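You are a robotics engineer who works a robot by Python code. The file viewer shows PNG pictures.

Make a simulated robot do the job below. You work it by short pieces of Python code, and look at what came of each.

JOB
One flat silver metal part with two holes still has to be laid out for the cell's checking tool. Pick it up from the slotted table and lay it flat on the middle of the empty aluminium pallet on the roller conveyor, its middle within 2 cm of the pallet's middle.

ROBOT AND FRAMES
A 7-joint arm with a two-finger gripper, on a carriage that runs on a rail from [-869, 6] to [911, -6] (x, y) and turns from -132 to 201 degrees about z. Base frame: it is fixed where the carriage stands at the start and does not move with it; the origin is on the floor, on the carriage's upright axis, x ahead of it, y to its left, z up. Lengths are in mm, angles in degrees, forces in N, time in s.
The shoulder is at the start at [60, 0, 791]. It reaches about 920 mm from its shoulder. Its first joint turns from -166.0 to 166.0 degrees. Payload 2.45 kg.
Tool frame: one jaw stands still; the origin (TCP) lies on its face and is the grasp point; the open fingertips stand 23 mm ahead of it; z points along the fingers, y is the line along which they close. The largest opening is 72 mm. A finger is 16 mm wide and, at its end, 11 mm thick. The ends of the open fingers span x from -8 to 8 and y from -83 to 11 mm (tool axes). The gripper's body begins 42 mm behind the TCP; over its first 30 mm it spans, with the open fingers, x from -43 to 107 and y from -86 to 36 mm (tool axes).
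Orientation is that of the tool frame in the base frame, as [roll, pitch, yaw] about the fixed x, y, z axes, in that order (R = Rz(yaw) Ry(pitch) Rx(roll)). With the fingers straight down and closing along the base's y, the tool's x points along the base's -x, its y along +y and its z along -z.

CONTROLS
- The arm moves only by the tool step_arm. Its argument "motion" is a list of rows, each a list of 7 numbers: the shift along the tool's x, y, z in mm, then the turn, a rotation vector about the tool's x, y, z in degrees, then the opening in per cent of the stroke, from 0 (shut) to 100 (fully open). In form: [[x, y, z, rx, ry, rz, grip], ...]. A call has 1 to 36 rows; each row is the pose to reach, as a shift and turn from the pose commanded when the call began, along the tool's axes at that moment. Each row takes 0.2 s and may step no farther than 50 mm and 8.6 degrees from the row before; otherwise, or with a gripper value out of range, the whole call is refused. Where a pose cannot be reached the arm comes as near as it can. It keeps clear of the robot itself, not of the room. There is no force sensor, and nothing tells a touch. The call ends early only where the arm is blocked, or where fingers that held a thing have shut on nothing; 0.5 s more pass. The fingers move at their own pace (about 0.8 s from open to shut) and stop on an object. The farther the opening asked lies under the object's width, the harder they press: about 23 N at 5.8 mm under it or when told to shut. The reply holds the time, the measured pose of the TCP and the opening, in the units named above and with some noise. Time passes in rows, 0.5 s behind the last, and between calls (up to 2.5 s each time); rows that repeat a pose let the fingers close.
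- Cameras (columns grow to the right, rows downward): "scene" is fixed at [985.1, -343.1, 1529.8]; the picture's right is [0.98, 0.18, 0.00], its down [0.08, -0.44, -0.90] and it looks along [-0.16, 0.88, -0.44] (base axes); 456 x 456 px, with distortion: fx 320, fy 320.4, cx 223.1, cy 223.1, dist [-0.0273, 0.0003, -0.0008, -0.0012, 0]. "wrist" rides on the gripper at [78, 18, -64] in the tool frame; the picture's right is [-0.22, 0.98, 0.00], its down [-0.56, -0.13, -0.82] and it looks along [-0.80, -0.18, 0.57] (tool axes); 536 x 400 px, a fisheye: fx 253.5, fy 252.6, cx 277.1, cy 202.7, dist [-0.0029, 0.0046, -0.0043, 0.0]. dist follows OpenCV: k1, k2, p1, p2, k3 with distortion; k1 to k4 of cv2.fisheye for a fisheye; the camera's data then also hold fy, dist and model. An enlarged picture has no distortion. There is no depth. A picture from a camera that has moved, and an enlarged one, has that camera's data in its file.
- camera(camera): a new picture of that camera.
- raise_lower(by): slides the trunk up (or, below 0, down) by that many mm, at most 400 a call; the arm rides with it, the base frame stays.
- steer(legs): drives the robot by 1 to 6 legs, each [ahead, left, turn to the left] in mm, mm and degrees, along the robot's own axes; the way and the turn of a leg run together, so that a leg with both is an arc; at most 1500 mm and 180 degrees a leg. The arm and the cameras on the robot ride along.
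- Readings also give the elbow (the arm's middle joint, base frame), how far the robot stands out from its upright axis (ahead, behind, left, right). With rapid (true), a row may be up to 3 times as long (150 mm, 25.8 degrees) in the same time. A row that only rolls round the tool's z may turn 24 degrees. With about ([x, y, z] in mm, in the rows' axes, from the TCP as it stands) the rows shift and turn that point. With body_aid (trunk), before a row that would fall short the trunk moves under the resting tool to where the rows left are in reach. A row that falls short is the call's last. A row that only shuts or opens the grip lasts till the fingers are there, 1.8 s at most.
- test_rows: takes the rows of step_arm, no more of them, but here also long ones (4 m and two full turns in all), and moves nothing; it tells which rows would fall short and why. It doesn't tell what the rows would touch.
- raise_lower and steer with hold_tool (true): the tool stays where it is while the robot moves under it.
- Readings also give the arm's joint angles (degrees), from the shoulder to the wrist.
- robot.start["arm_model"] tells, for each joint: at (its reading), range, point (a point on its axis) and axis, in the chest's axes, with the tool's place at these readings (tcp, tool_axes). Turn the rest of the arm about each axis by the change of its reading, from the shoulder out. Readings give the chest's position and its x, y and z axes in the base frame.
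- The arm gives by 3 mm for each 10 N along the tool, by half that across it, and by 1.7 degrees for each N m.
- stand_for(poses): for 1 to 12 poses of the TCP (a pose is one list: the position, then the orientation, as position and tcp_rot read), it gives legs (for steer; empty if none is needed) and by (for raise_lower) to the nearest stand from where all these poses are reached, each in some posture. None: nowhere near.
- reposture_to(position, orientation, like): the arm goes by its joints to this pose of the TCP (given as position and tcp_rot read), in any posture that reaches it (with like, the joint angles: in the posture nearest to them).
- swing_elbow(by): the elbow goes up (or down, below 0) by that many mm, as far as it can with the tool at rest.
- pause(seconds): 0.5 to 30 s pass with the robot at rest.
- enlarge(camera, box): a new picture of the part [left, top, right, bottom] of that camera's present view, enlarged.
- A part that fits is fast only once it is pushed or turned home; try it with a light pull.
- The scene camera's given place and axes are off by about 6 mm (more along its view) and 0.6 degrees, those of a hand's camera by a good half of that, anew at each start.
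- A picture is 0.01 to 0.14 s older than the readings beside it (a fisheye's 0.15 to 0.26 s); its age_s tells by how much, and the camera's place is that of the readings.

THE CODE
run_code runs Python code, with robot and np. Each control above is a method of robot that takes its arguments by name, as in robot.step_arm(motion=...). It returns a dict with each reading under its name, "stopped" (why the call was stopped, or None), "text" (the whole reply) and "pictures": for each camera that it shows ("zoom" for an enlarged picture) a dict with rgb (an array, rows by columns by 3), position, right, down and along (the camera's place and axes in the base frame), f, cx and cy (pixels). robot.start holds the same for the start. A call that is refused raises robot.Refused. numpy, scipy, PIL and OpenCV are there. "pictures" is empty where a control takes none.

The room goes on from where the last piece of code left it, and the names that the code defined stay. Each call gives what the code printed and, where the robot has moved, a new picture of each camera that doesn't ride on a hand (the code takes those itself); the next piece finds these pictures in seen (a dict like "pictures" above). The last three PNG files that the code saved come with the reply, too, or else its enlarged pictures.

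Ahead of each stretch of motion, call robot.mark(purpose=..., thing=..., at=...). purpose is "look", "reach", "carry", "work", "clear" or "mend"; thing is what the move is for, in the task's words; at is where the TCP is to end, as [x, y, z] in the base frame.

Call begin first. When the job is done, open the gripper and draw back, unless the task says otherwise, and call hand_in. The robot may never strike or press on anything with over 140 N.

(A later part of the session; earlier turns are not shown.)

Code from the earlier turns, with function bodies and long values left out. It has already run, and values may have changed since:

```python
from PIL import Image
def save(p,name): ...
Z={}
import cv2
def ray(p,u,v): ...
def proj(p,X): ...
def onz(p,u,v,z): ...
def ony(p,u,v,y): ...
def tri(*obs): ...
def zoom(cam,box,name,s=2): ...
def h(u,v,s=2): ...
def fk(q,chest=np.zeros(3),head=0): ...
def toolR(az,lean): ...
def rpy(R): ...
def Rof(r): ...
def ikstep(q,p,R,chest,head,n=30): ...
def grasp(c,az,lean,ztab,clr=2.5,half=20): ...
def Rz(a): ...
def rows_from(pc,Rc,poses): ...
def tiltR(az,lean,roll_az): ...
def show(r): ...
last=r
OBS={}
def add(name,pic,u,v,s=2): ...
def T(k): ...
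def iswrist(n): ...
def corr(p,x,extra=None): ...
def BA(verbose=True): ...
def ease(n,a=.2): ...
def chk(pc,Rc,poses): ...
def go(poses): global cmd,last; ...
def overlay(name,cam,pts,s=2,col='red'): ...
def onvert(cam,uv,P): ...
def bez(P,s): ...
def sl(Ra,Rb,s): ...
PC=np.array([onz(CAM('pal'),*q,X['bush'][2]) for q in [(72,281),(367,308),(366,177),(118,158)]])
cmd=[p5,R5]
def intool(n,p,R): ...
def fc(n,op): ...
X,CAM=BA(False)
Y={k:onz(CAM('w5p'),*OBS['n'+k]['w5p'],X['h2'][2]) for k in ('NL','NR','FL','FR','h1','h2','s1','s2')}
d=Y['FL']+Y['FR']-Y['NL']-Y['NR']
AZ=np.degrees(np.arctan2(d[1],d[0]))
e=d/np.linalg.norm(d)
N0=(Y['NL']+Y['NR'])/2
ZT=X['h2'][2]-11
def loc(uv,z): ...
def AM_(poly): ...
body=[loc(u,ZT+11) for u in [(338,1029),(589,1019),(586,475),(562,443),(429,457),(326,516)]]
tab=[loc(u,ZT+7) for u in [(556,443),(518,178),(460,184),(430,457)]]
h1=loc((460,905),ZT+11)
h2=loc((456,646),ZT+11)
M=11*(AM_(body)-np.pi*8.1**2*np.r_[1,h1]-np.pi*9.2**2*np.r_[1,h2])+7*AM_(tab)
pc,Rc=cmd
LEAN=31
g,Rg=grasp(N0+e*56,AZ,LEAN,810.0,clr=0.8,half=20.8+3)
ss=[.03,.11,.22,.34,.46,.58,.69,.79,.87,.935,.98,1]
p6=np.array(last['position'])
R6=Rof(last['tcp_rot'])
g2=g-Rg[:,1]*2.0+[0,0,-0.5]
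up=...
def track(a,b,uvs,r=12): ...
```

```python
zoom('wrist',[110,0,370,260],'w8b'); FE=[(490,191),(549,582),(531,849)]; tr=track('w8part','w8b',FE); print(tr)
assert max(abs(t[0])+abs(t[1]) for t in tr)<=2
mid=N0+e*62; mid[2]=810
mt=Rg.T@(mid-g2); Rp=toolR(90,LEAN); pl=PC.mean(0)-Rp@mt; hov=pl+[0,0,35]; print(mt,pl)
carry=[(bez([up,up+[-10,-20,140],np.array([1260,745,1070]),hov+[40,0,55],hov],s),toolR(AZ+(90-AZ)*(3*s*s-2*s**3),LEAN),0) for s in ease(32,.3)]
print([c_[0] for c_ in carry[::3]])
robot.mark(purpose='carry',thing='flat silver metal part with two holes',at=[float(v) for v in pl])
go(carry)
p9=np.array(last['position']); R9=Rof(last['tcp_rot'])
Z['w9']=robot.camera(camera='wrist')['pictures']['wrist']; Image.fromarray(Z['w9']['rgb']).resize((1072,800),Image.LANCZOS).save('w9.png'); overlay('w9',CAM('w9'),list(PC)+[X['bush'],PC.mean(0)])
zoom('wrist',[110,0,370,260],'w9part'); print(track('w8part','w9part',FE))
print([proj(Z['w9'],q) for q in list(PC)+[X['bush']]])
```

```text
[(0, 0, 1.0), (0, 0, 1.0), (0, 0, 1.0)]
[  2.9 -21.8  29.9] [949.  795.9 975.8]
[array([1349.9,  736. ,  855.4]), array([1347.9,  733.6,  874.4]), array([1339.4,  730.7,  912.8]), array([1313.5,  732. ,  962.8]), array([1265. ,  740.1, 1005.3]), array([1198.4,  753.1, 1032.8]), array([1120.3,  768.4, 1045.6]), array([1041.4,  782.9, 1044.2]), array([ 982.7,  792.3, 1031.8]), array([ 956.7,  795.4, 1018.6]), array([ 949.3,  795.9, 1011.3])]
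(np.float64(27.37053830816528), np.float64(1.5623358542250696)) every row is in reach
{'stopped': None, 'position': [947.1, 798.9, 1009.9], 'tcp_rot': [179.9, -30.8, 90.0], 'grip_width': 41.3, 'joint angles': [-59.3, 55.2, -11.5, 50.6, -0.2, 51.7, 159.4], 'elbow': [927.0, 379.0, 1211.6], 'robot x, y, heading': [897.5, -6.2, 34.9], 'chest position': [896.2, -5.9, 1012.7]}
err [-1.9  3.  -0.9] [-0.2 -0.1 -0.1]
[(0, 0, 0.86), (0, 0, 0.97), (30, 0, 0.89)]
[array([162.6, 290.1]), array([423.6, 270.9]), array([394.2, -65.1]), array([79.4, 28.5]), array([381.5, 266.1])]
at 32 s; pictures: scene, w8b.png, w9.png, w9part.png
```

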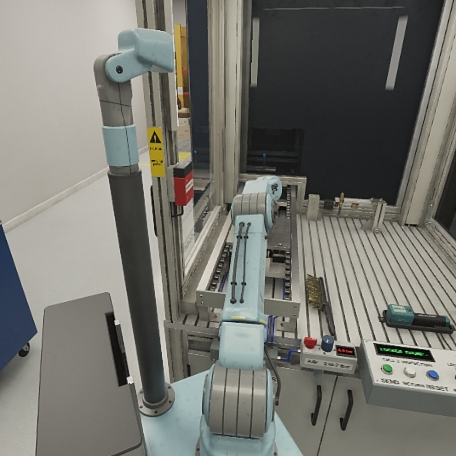

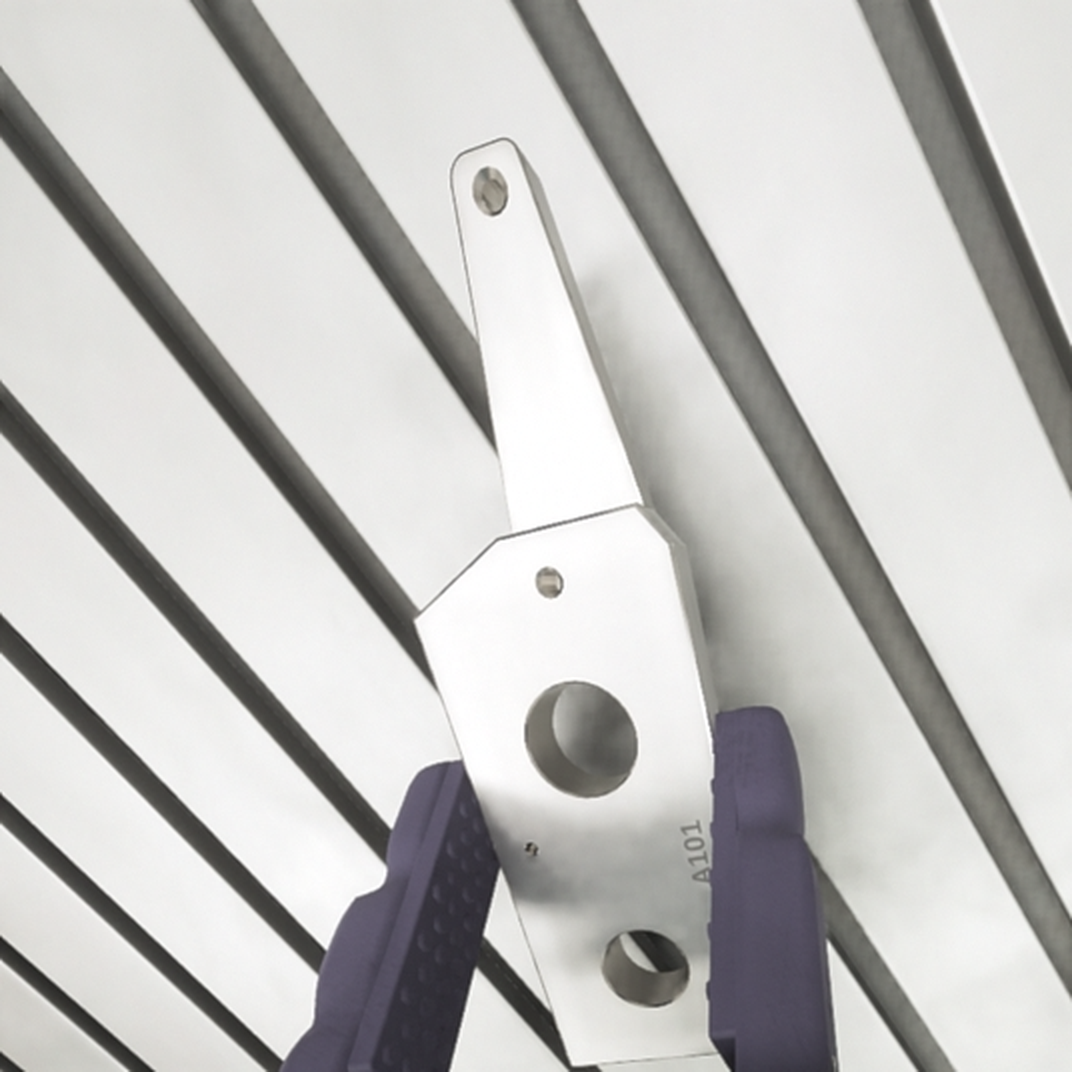

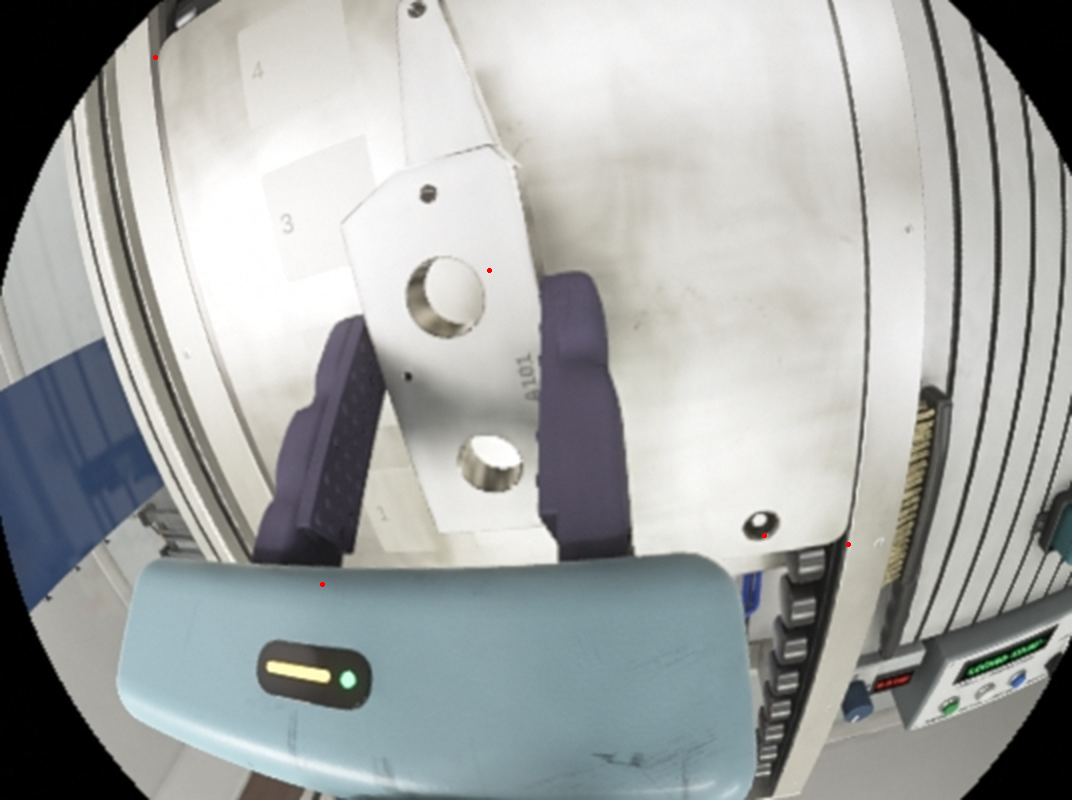

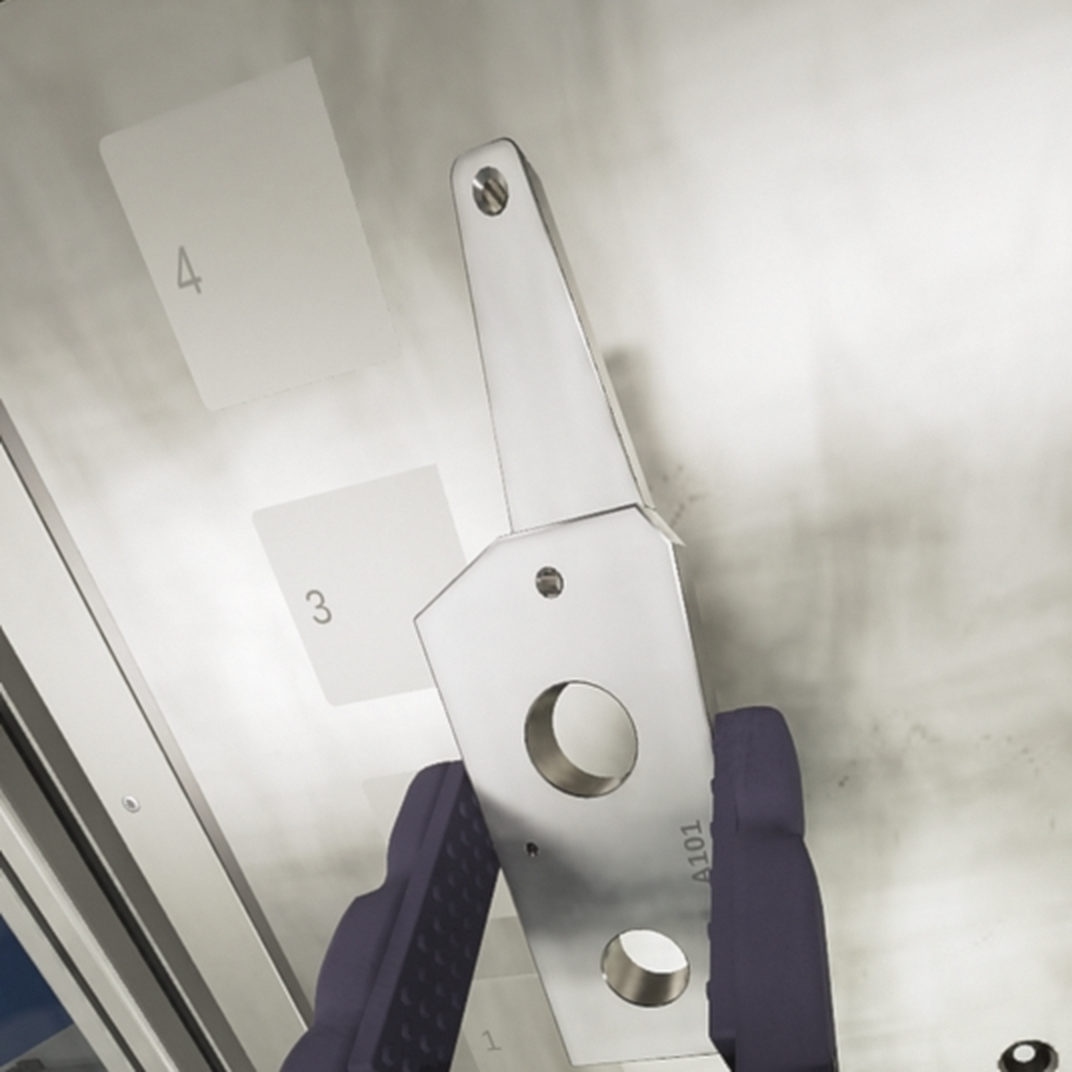

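```python
zoom('wrist',[350,215,450,315],'w9b'); zoom('wrist',[0,0,536,400],'w9all')
Image.fromarray(Z['pal']['rgb']).crop((60,140,380,330)).resize((1280,760),Image.LANCZOS).save('palc.png')
```

```text
at 32 s; pictures: w9b.png, w9all.png, palc.png
```

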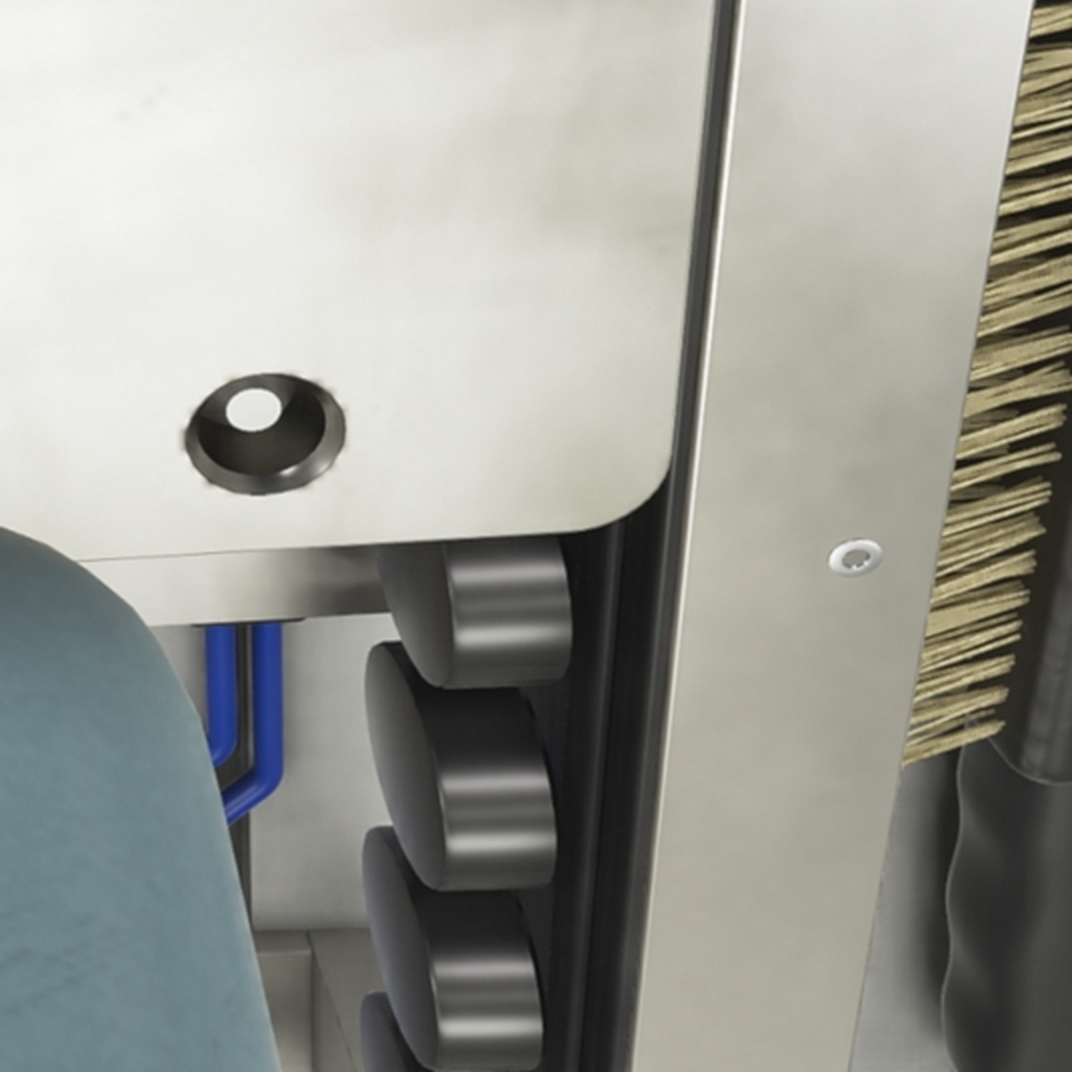

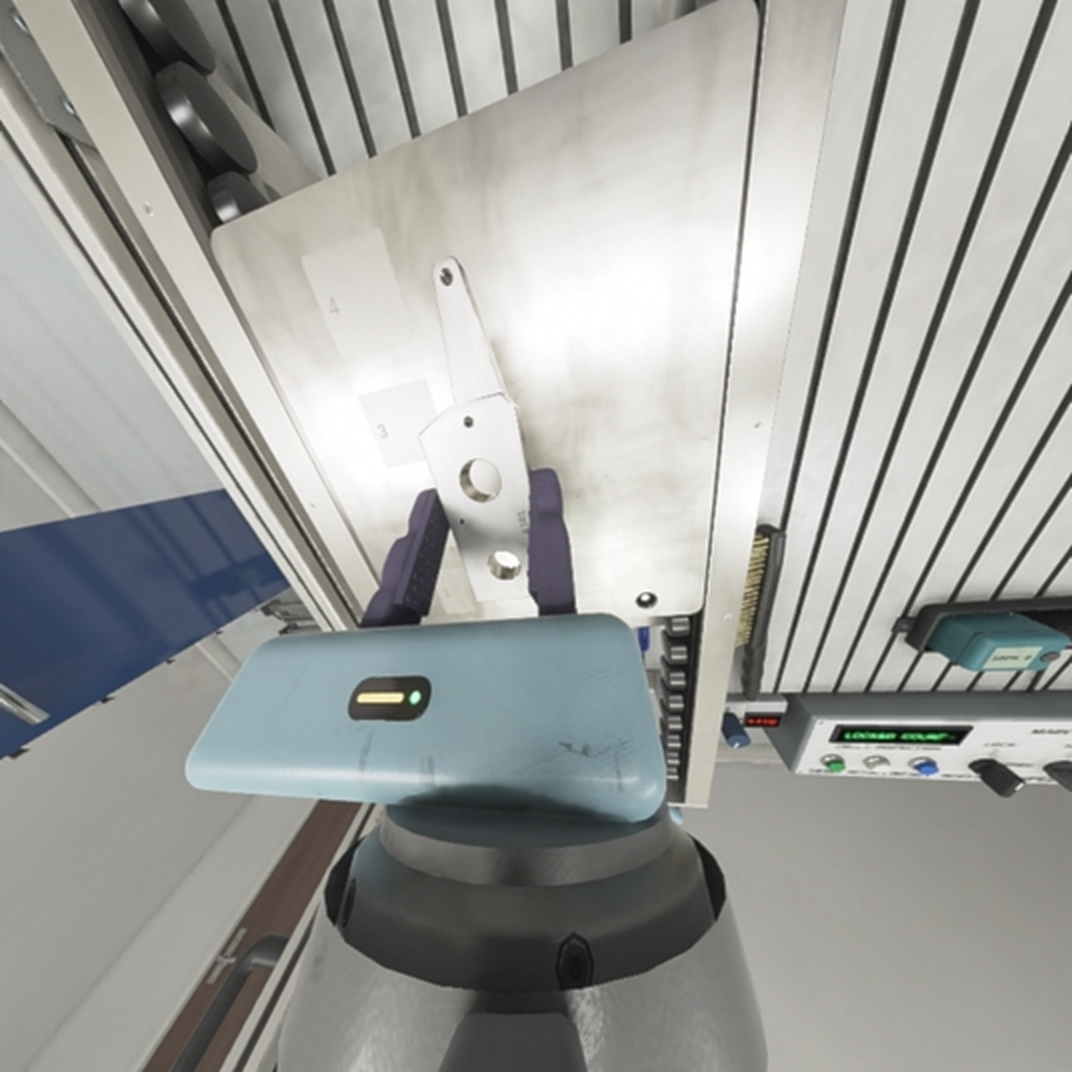

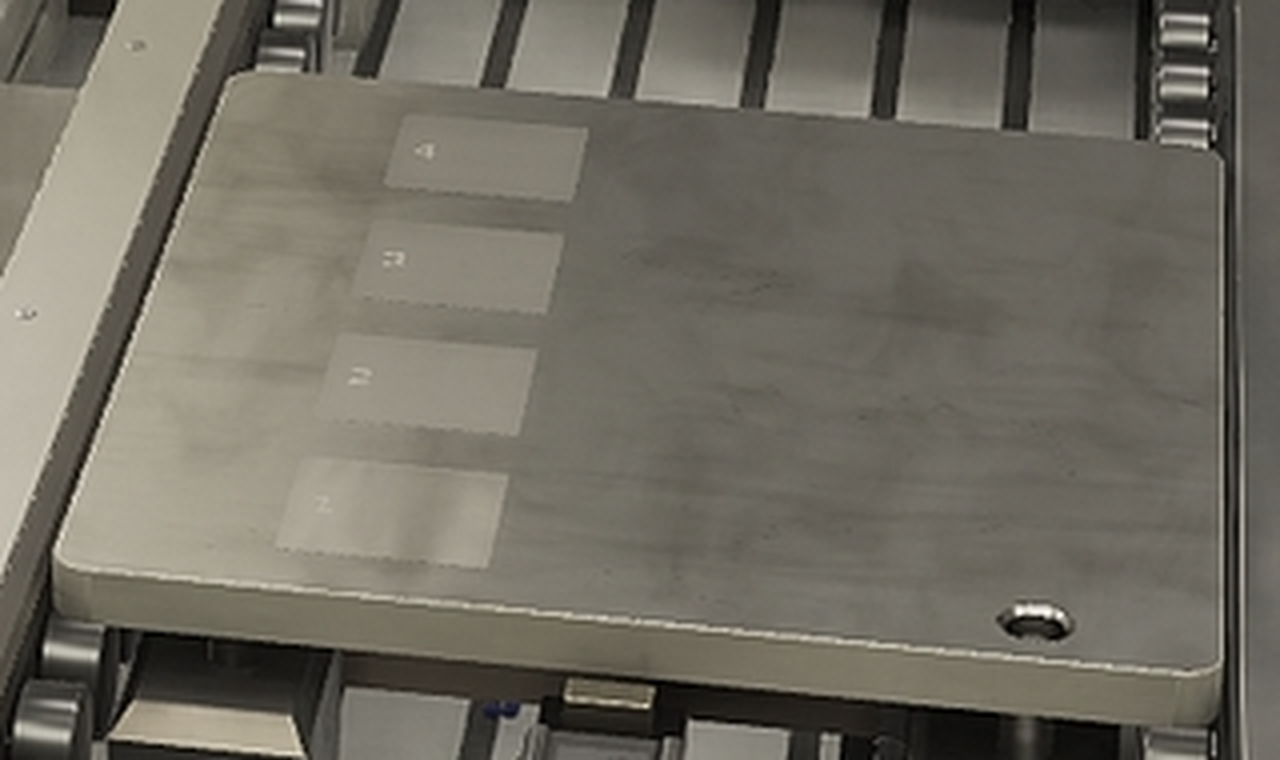

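```python
def addpal(k,u,v): a=h(u,v,4); OBS.setdefault(k,{})['pal']=(a[0]+60,a[1]+140)
addpal('bush',1035,621); add('bush','w9b',265,433)
for k,s,w in [('f4FR',(589,128),(310,56)),('f4FL',(405,115),(97,140)),('f4NL',(383,186),(210,411)),('f3FR',(565,234),(436,464)),('n4',(424,151),(188,271)),('n3',(394,259),(318,607)),('rs',(27,314),(131,803))]:
    addpal(k,*s); add(k,'w9part',*w)
add('n4','w1pal',979,707); add('n3','w1pal',937,639)
X,CAM=BA(False)
for k in ['bush','f4FR','f4FL','f4NL','f3FR','n4','n3','rs','h2','nh2']: print(k,X[k])
ZP=np.mean([X[k][2] for k in ['bush','f4FR','f4FL','f4NL','f3FR','n4','n3']])
PC=np.array([onz(CAM('pal'),*q,ZP) for q in [(72,280.5),(365.5,308),(365.5,177.5),(117,156.5)]]); print(PC,PC.mean(0))
Cw=np.array([onz(CAM('w9all'),*h(*q),ZP) for q in [(207,233),(759,-14),(702,611)]]); print(Cw,(Cw[0]+Cw[2])/2)
print('rise',ZP-(X['nh2'][2]-11))
# the held part's top, seen from here
zt=X['nh2'][2]+Z['w9part']['position'][2]-Z['w7part']['position'][2]
a,b=[onz(CAM('w9part'),*h(*q),zt) for q in [(646,968),(581,739)]]; print(zt,a,b,'gap',zt-11-ZP, h1,h2)
```

```text
bush [1007.8  704.8  950.3]
f4FR [897.1 925.6 950.9]
f4FL [852.8 926.1 950.1]
f4NL [852.7 885.1 950.1]
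f3FR [896.9 866.5 950.9]
n4 [860.1 905.8 950.4]
n3 [859.7 846.5 950.7]
rs [780.8 811.5 946.2]
h2 [1413.3  764.9  822.4]
nh2 [1339.2  766.   822.5]
[[ 807.2  691.1  950.5]
 [1045.5  691.   950.5]
 [1046.8  941.8  950.5]
 [ 807.2  944.9  950.5]] [926.7 817.2 950.5]
[[ 810.9  944.9  950.5]
 [1044.5  944.1  950.5]
 [1044.8  692.   950.5]] [927.9 818.4 950.5]
rise 139.00166351280404
997.391102718223 [928.7 772.5 997.4] [928.4 815.4 997.4] gap 35.89833648719582 [np.float64(20.23257384597397), np.float64(0.056111957185520284)] [np.float64(62.64479886361034), np.float64(0.08934029739698644)]
at 32 s; pictures: none, as the robot has not moved
```

```python
pl=np.array([hov[0]-1,hov[1]+2.5,973.5])
robot.mark(purpose='carry',thing='flat silver metal part with two holes',at=[float(v) for v in pl])
go([(bez([hov,pl+[0,0,20],pl+[0,0,12],pl],s),Rp,0) for s in (.12,.36,.6,.78,.9,.96,1)])
zoom('wrist',[110,0,370,260],'w9down'); print(track('w9part','w9down',FE))
cam=corr(Z['w9down'],np.zeros(6)); print(Z['w9down']['position']-Z['w9part']['position'])
```

```text
(np.float64(9.91809881316185), np.float64(0.0)) every row is in reach
{'stopped': None, 'position': [947.1, 799.9, 973.7], 'tcp_rot': [179.9, -31.1, 89.9], 'grip_width': 41.3, 'joint angles': [-59.3, 57.1, -11.0, 52.9, 1.8, 46.5, 160.4], 'elbow': [926.3, 391.1, 1200.6], 'robot x, y, heading': [897.5, -6.2, 34.9], 'chest position': [896.3, -6.1, 1012.7]}
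err [-0.9  1.5  0.2] [ 0.1 -0.1 -0.2]
[(0, 0, 0.95), (0, 0, 1.0), (0, 0, 1.0)]
[ -0.9   2.8 -34.8]
at 33 s; pictures: scene, w9down.png
```

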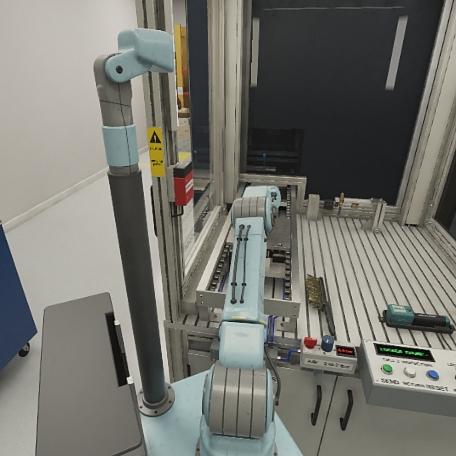

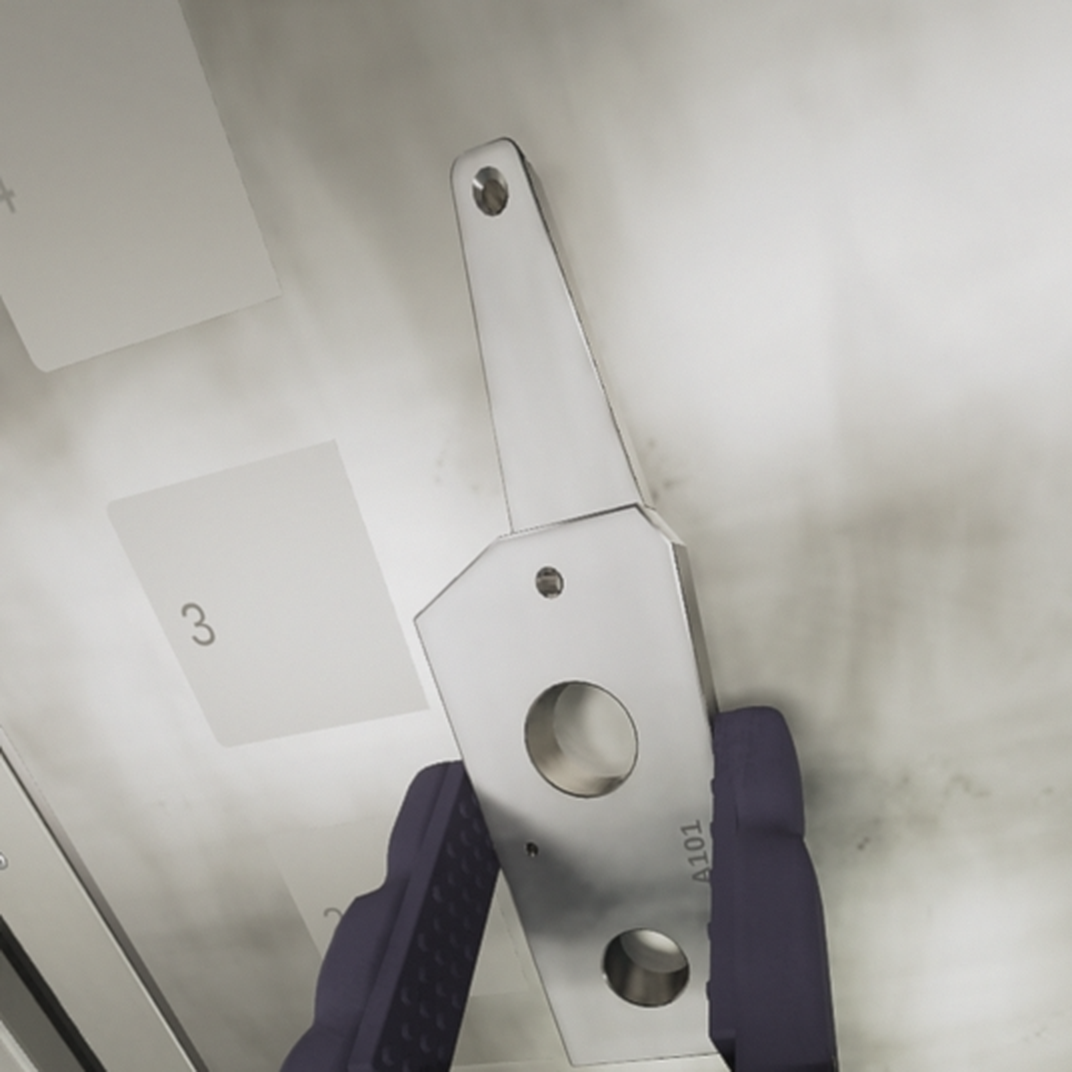

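```python
cam=CAM('w9down')
def campos(obs):
    A=np.zeros((3,3));b=np.zeros(3)
    for uv,P in obs:
        _,d=ray(cam,*h(*uv)); M_=np.eye(3)-np.outer(d,d); A+=M_; b+=M_@P
    return np.linalg.solve(A,b)
c1=campos([((41,374),X['f4NL']),((335,439),X['f3FR']),((198,624),X['n3'])]); print(c1,'above pallet',c1[2]-ZP)
Q=Rz(90-AZ)
c2=campos([(uv,Q@(X['n'+k]-X['nh2'])) for k,uv in {'h1':(646,968),'h2':(581,739),'s1':(531,849),'s2':(549,582),'s3':(490,191),'FL':(414,620),'FR':(670,541),'NL':(569,1064)}.items()]); print('above part bottom',c2[2]+11,'part middle',c1-c2)
```

```text
[ 965.9  832.6 1066.2] above pallet 115.71022102241932
above part bottom 115.35055238542363 part middle [926.5 817.  961.9]
at 33 s; pictures: none, as the robot has not moved
```

```python
off=pl+Rp[:,1]*3+[0,0,2]; end=np.array([1085.,665,1135])
robot.mark(purpose='clear',thing='flat silver metal part with two holes',at=[float(v) for v in end])
go([(pl,Rp,80),(off,Rp,88)]+[(bez([off,off+[3,-5,70],off+[20,-40,130],end],s),toolR(90-10*s*s,LEAN),100) for s in ease(11,.3)])
Z['w9z']=robot.camera(camera='wrist')['pictures']['wrist']; Image.fromarray(Z['w9z']['rgb']).resize((1072,800),Image.LANCZOS).save('w9z.png')
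zoom('scene',[210,180,310,280],'palend'); zoom('scene',[150,150,456,456],'cellend');
```

```text
(np.float64(41.693555758374984), np.float64(1.9640138408304515)) every row is in reach
{'stopped': None, 'position': [1084.9, 665.3, 1133.4], 'tcp_rot': [180.0, -31.2, 79.7], 'grip_width': 71.9, 'joint angles': [-50.9, 30.8, -14.1, 76.0, 0.3, 50.5, 155.2], 'elbow': [969.5, 266.0, 1342.0], 'robot x, y, heading': [897.5, -6.2, 34.9], 'chest position': [896.3, -6.2, 1012.8]}
err [-0.1  0.3 -1.6] [ 0.2 -0.  -0.3]
at 37 s; pictures: scene, w9z.png, palend.png, cellend.png
```

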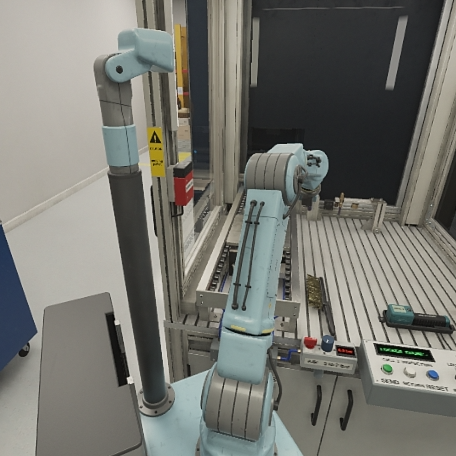

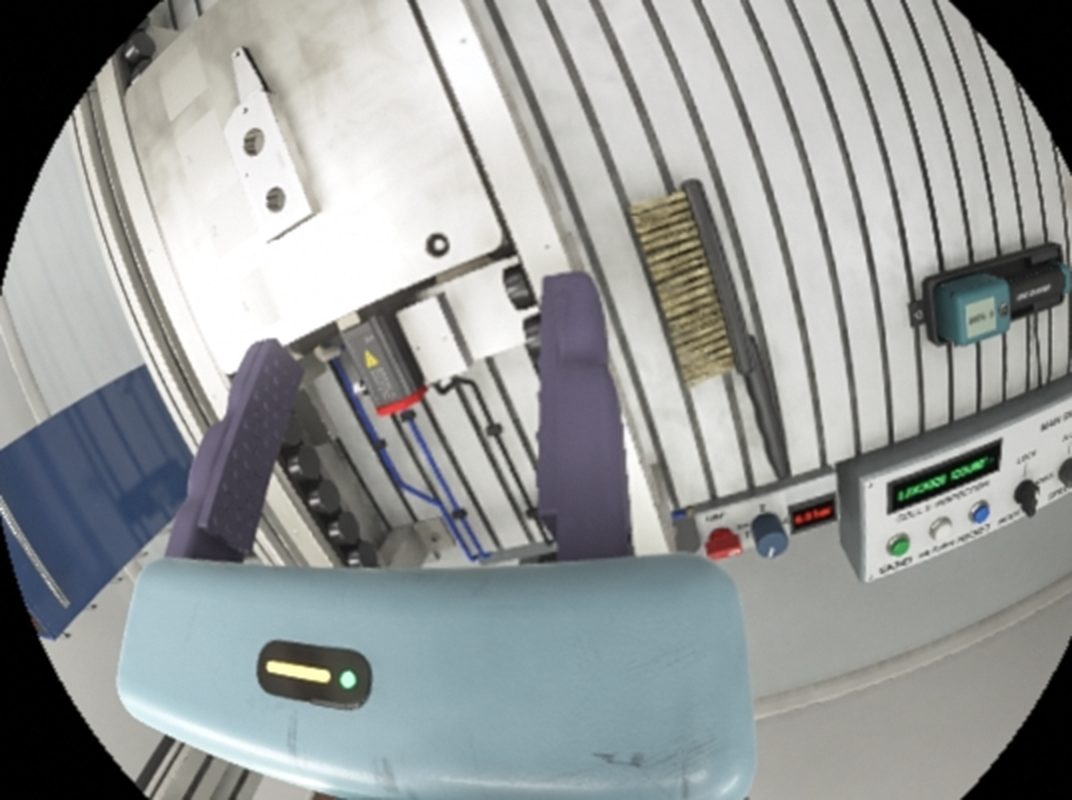

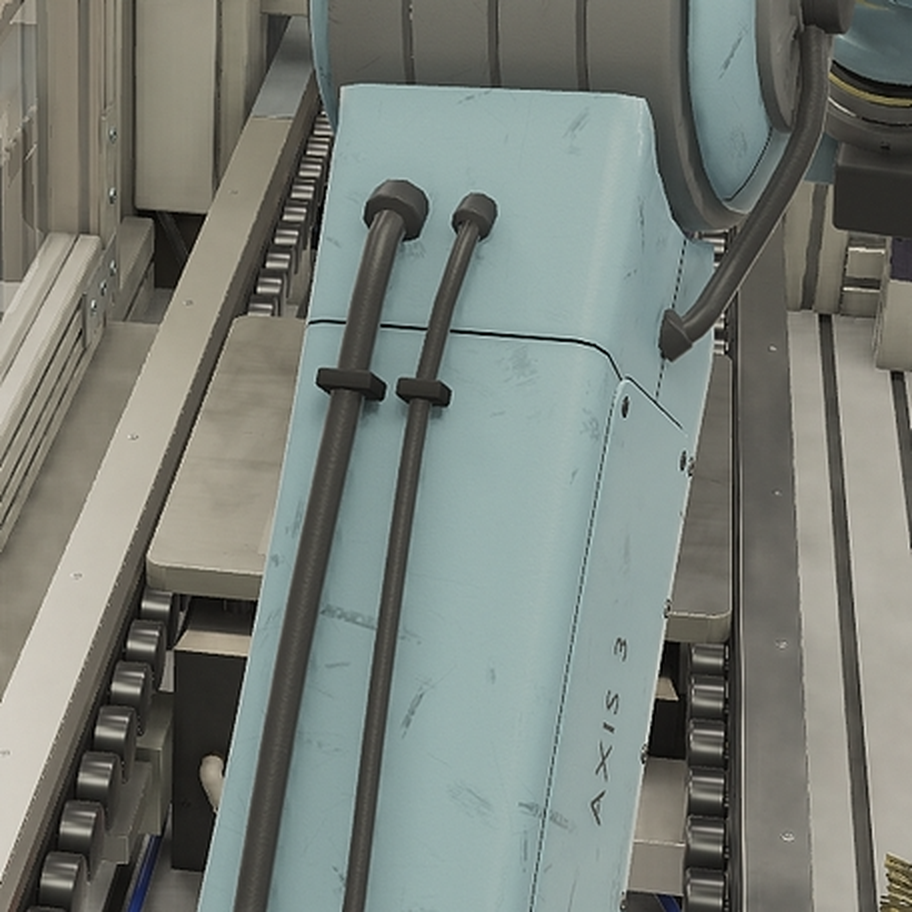

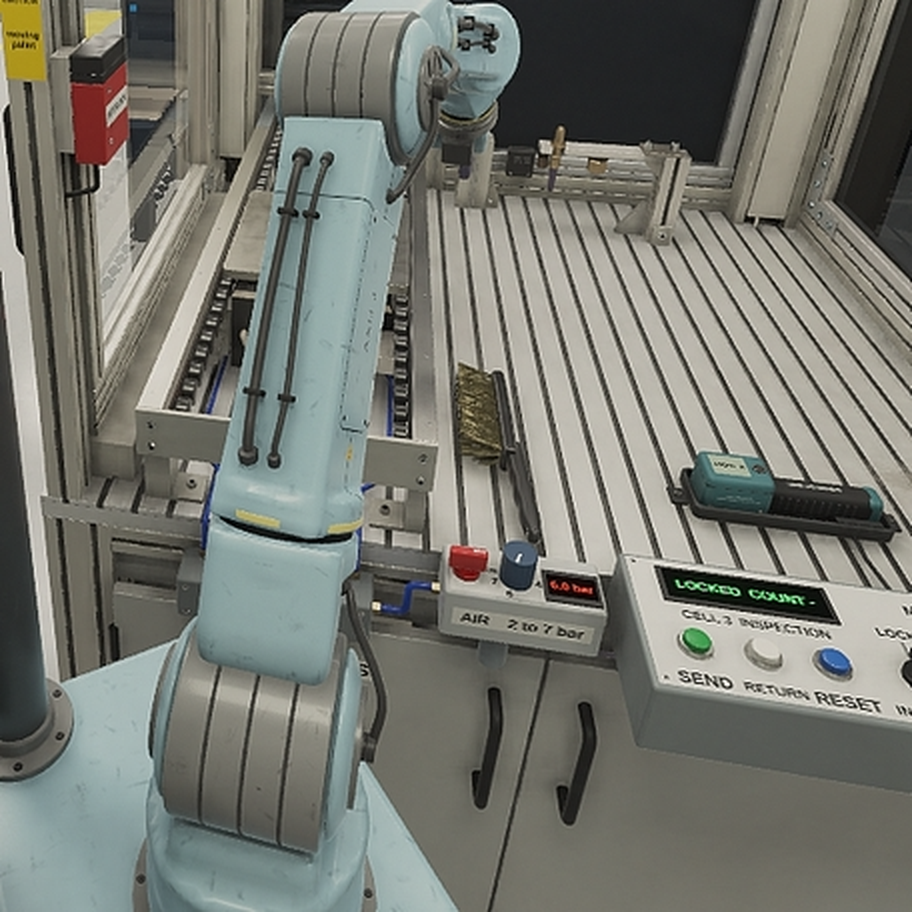

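```python
cam=CAM('w9z')
a,b=[onz(cam,*h(*q),ZP+11) for q in [(275,199),(253,142)]]; bu=onz(cam,*h(437,244),ZP)
print('holes',a,b,'bush',bu,X['bush'])
d=(b-a)/np.linalg.norm(b-a); ctr=np.array([927.3,818])
for n,s in [('outline middle',67.2),('centre of mass',52.3)]:
    m=b+d*(s-62.6)-(bu-X['bush']); print(n,m[:2],np.linalg.norm(m[:2]-ctr))
```

```text
holes [925.2 775.8 961.5] [924.9 818.  961.5] bush [1007.4  704.6  950.5] [1007.8  704.8  950.3]
outline middle [925.3 822.8] 5.238144435807222
centre of mass [925.4 807.9] 10.2490345240464
at 37 s; pictures: none, as the robot has not moved
```

Request:
hand_in()

```text
Handed in.
```

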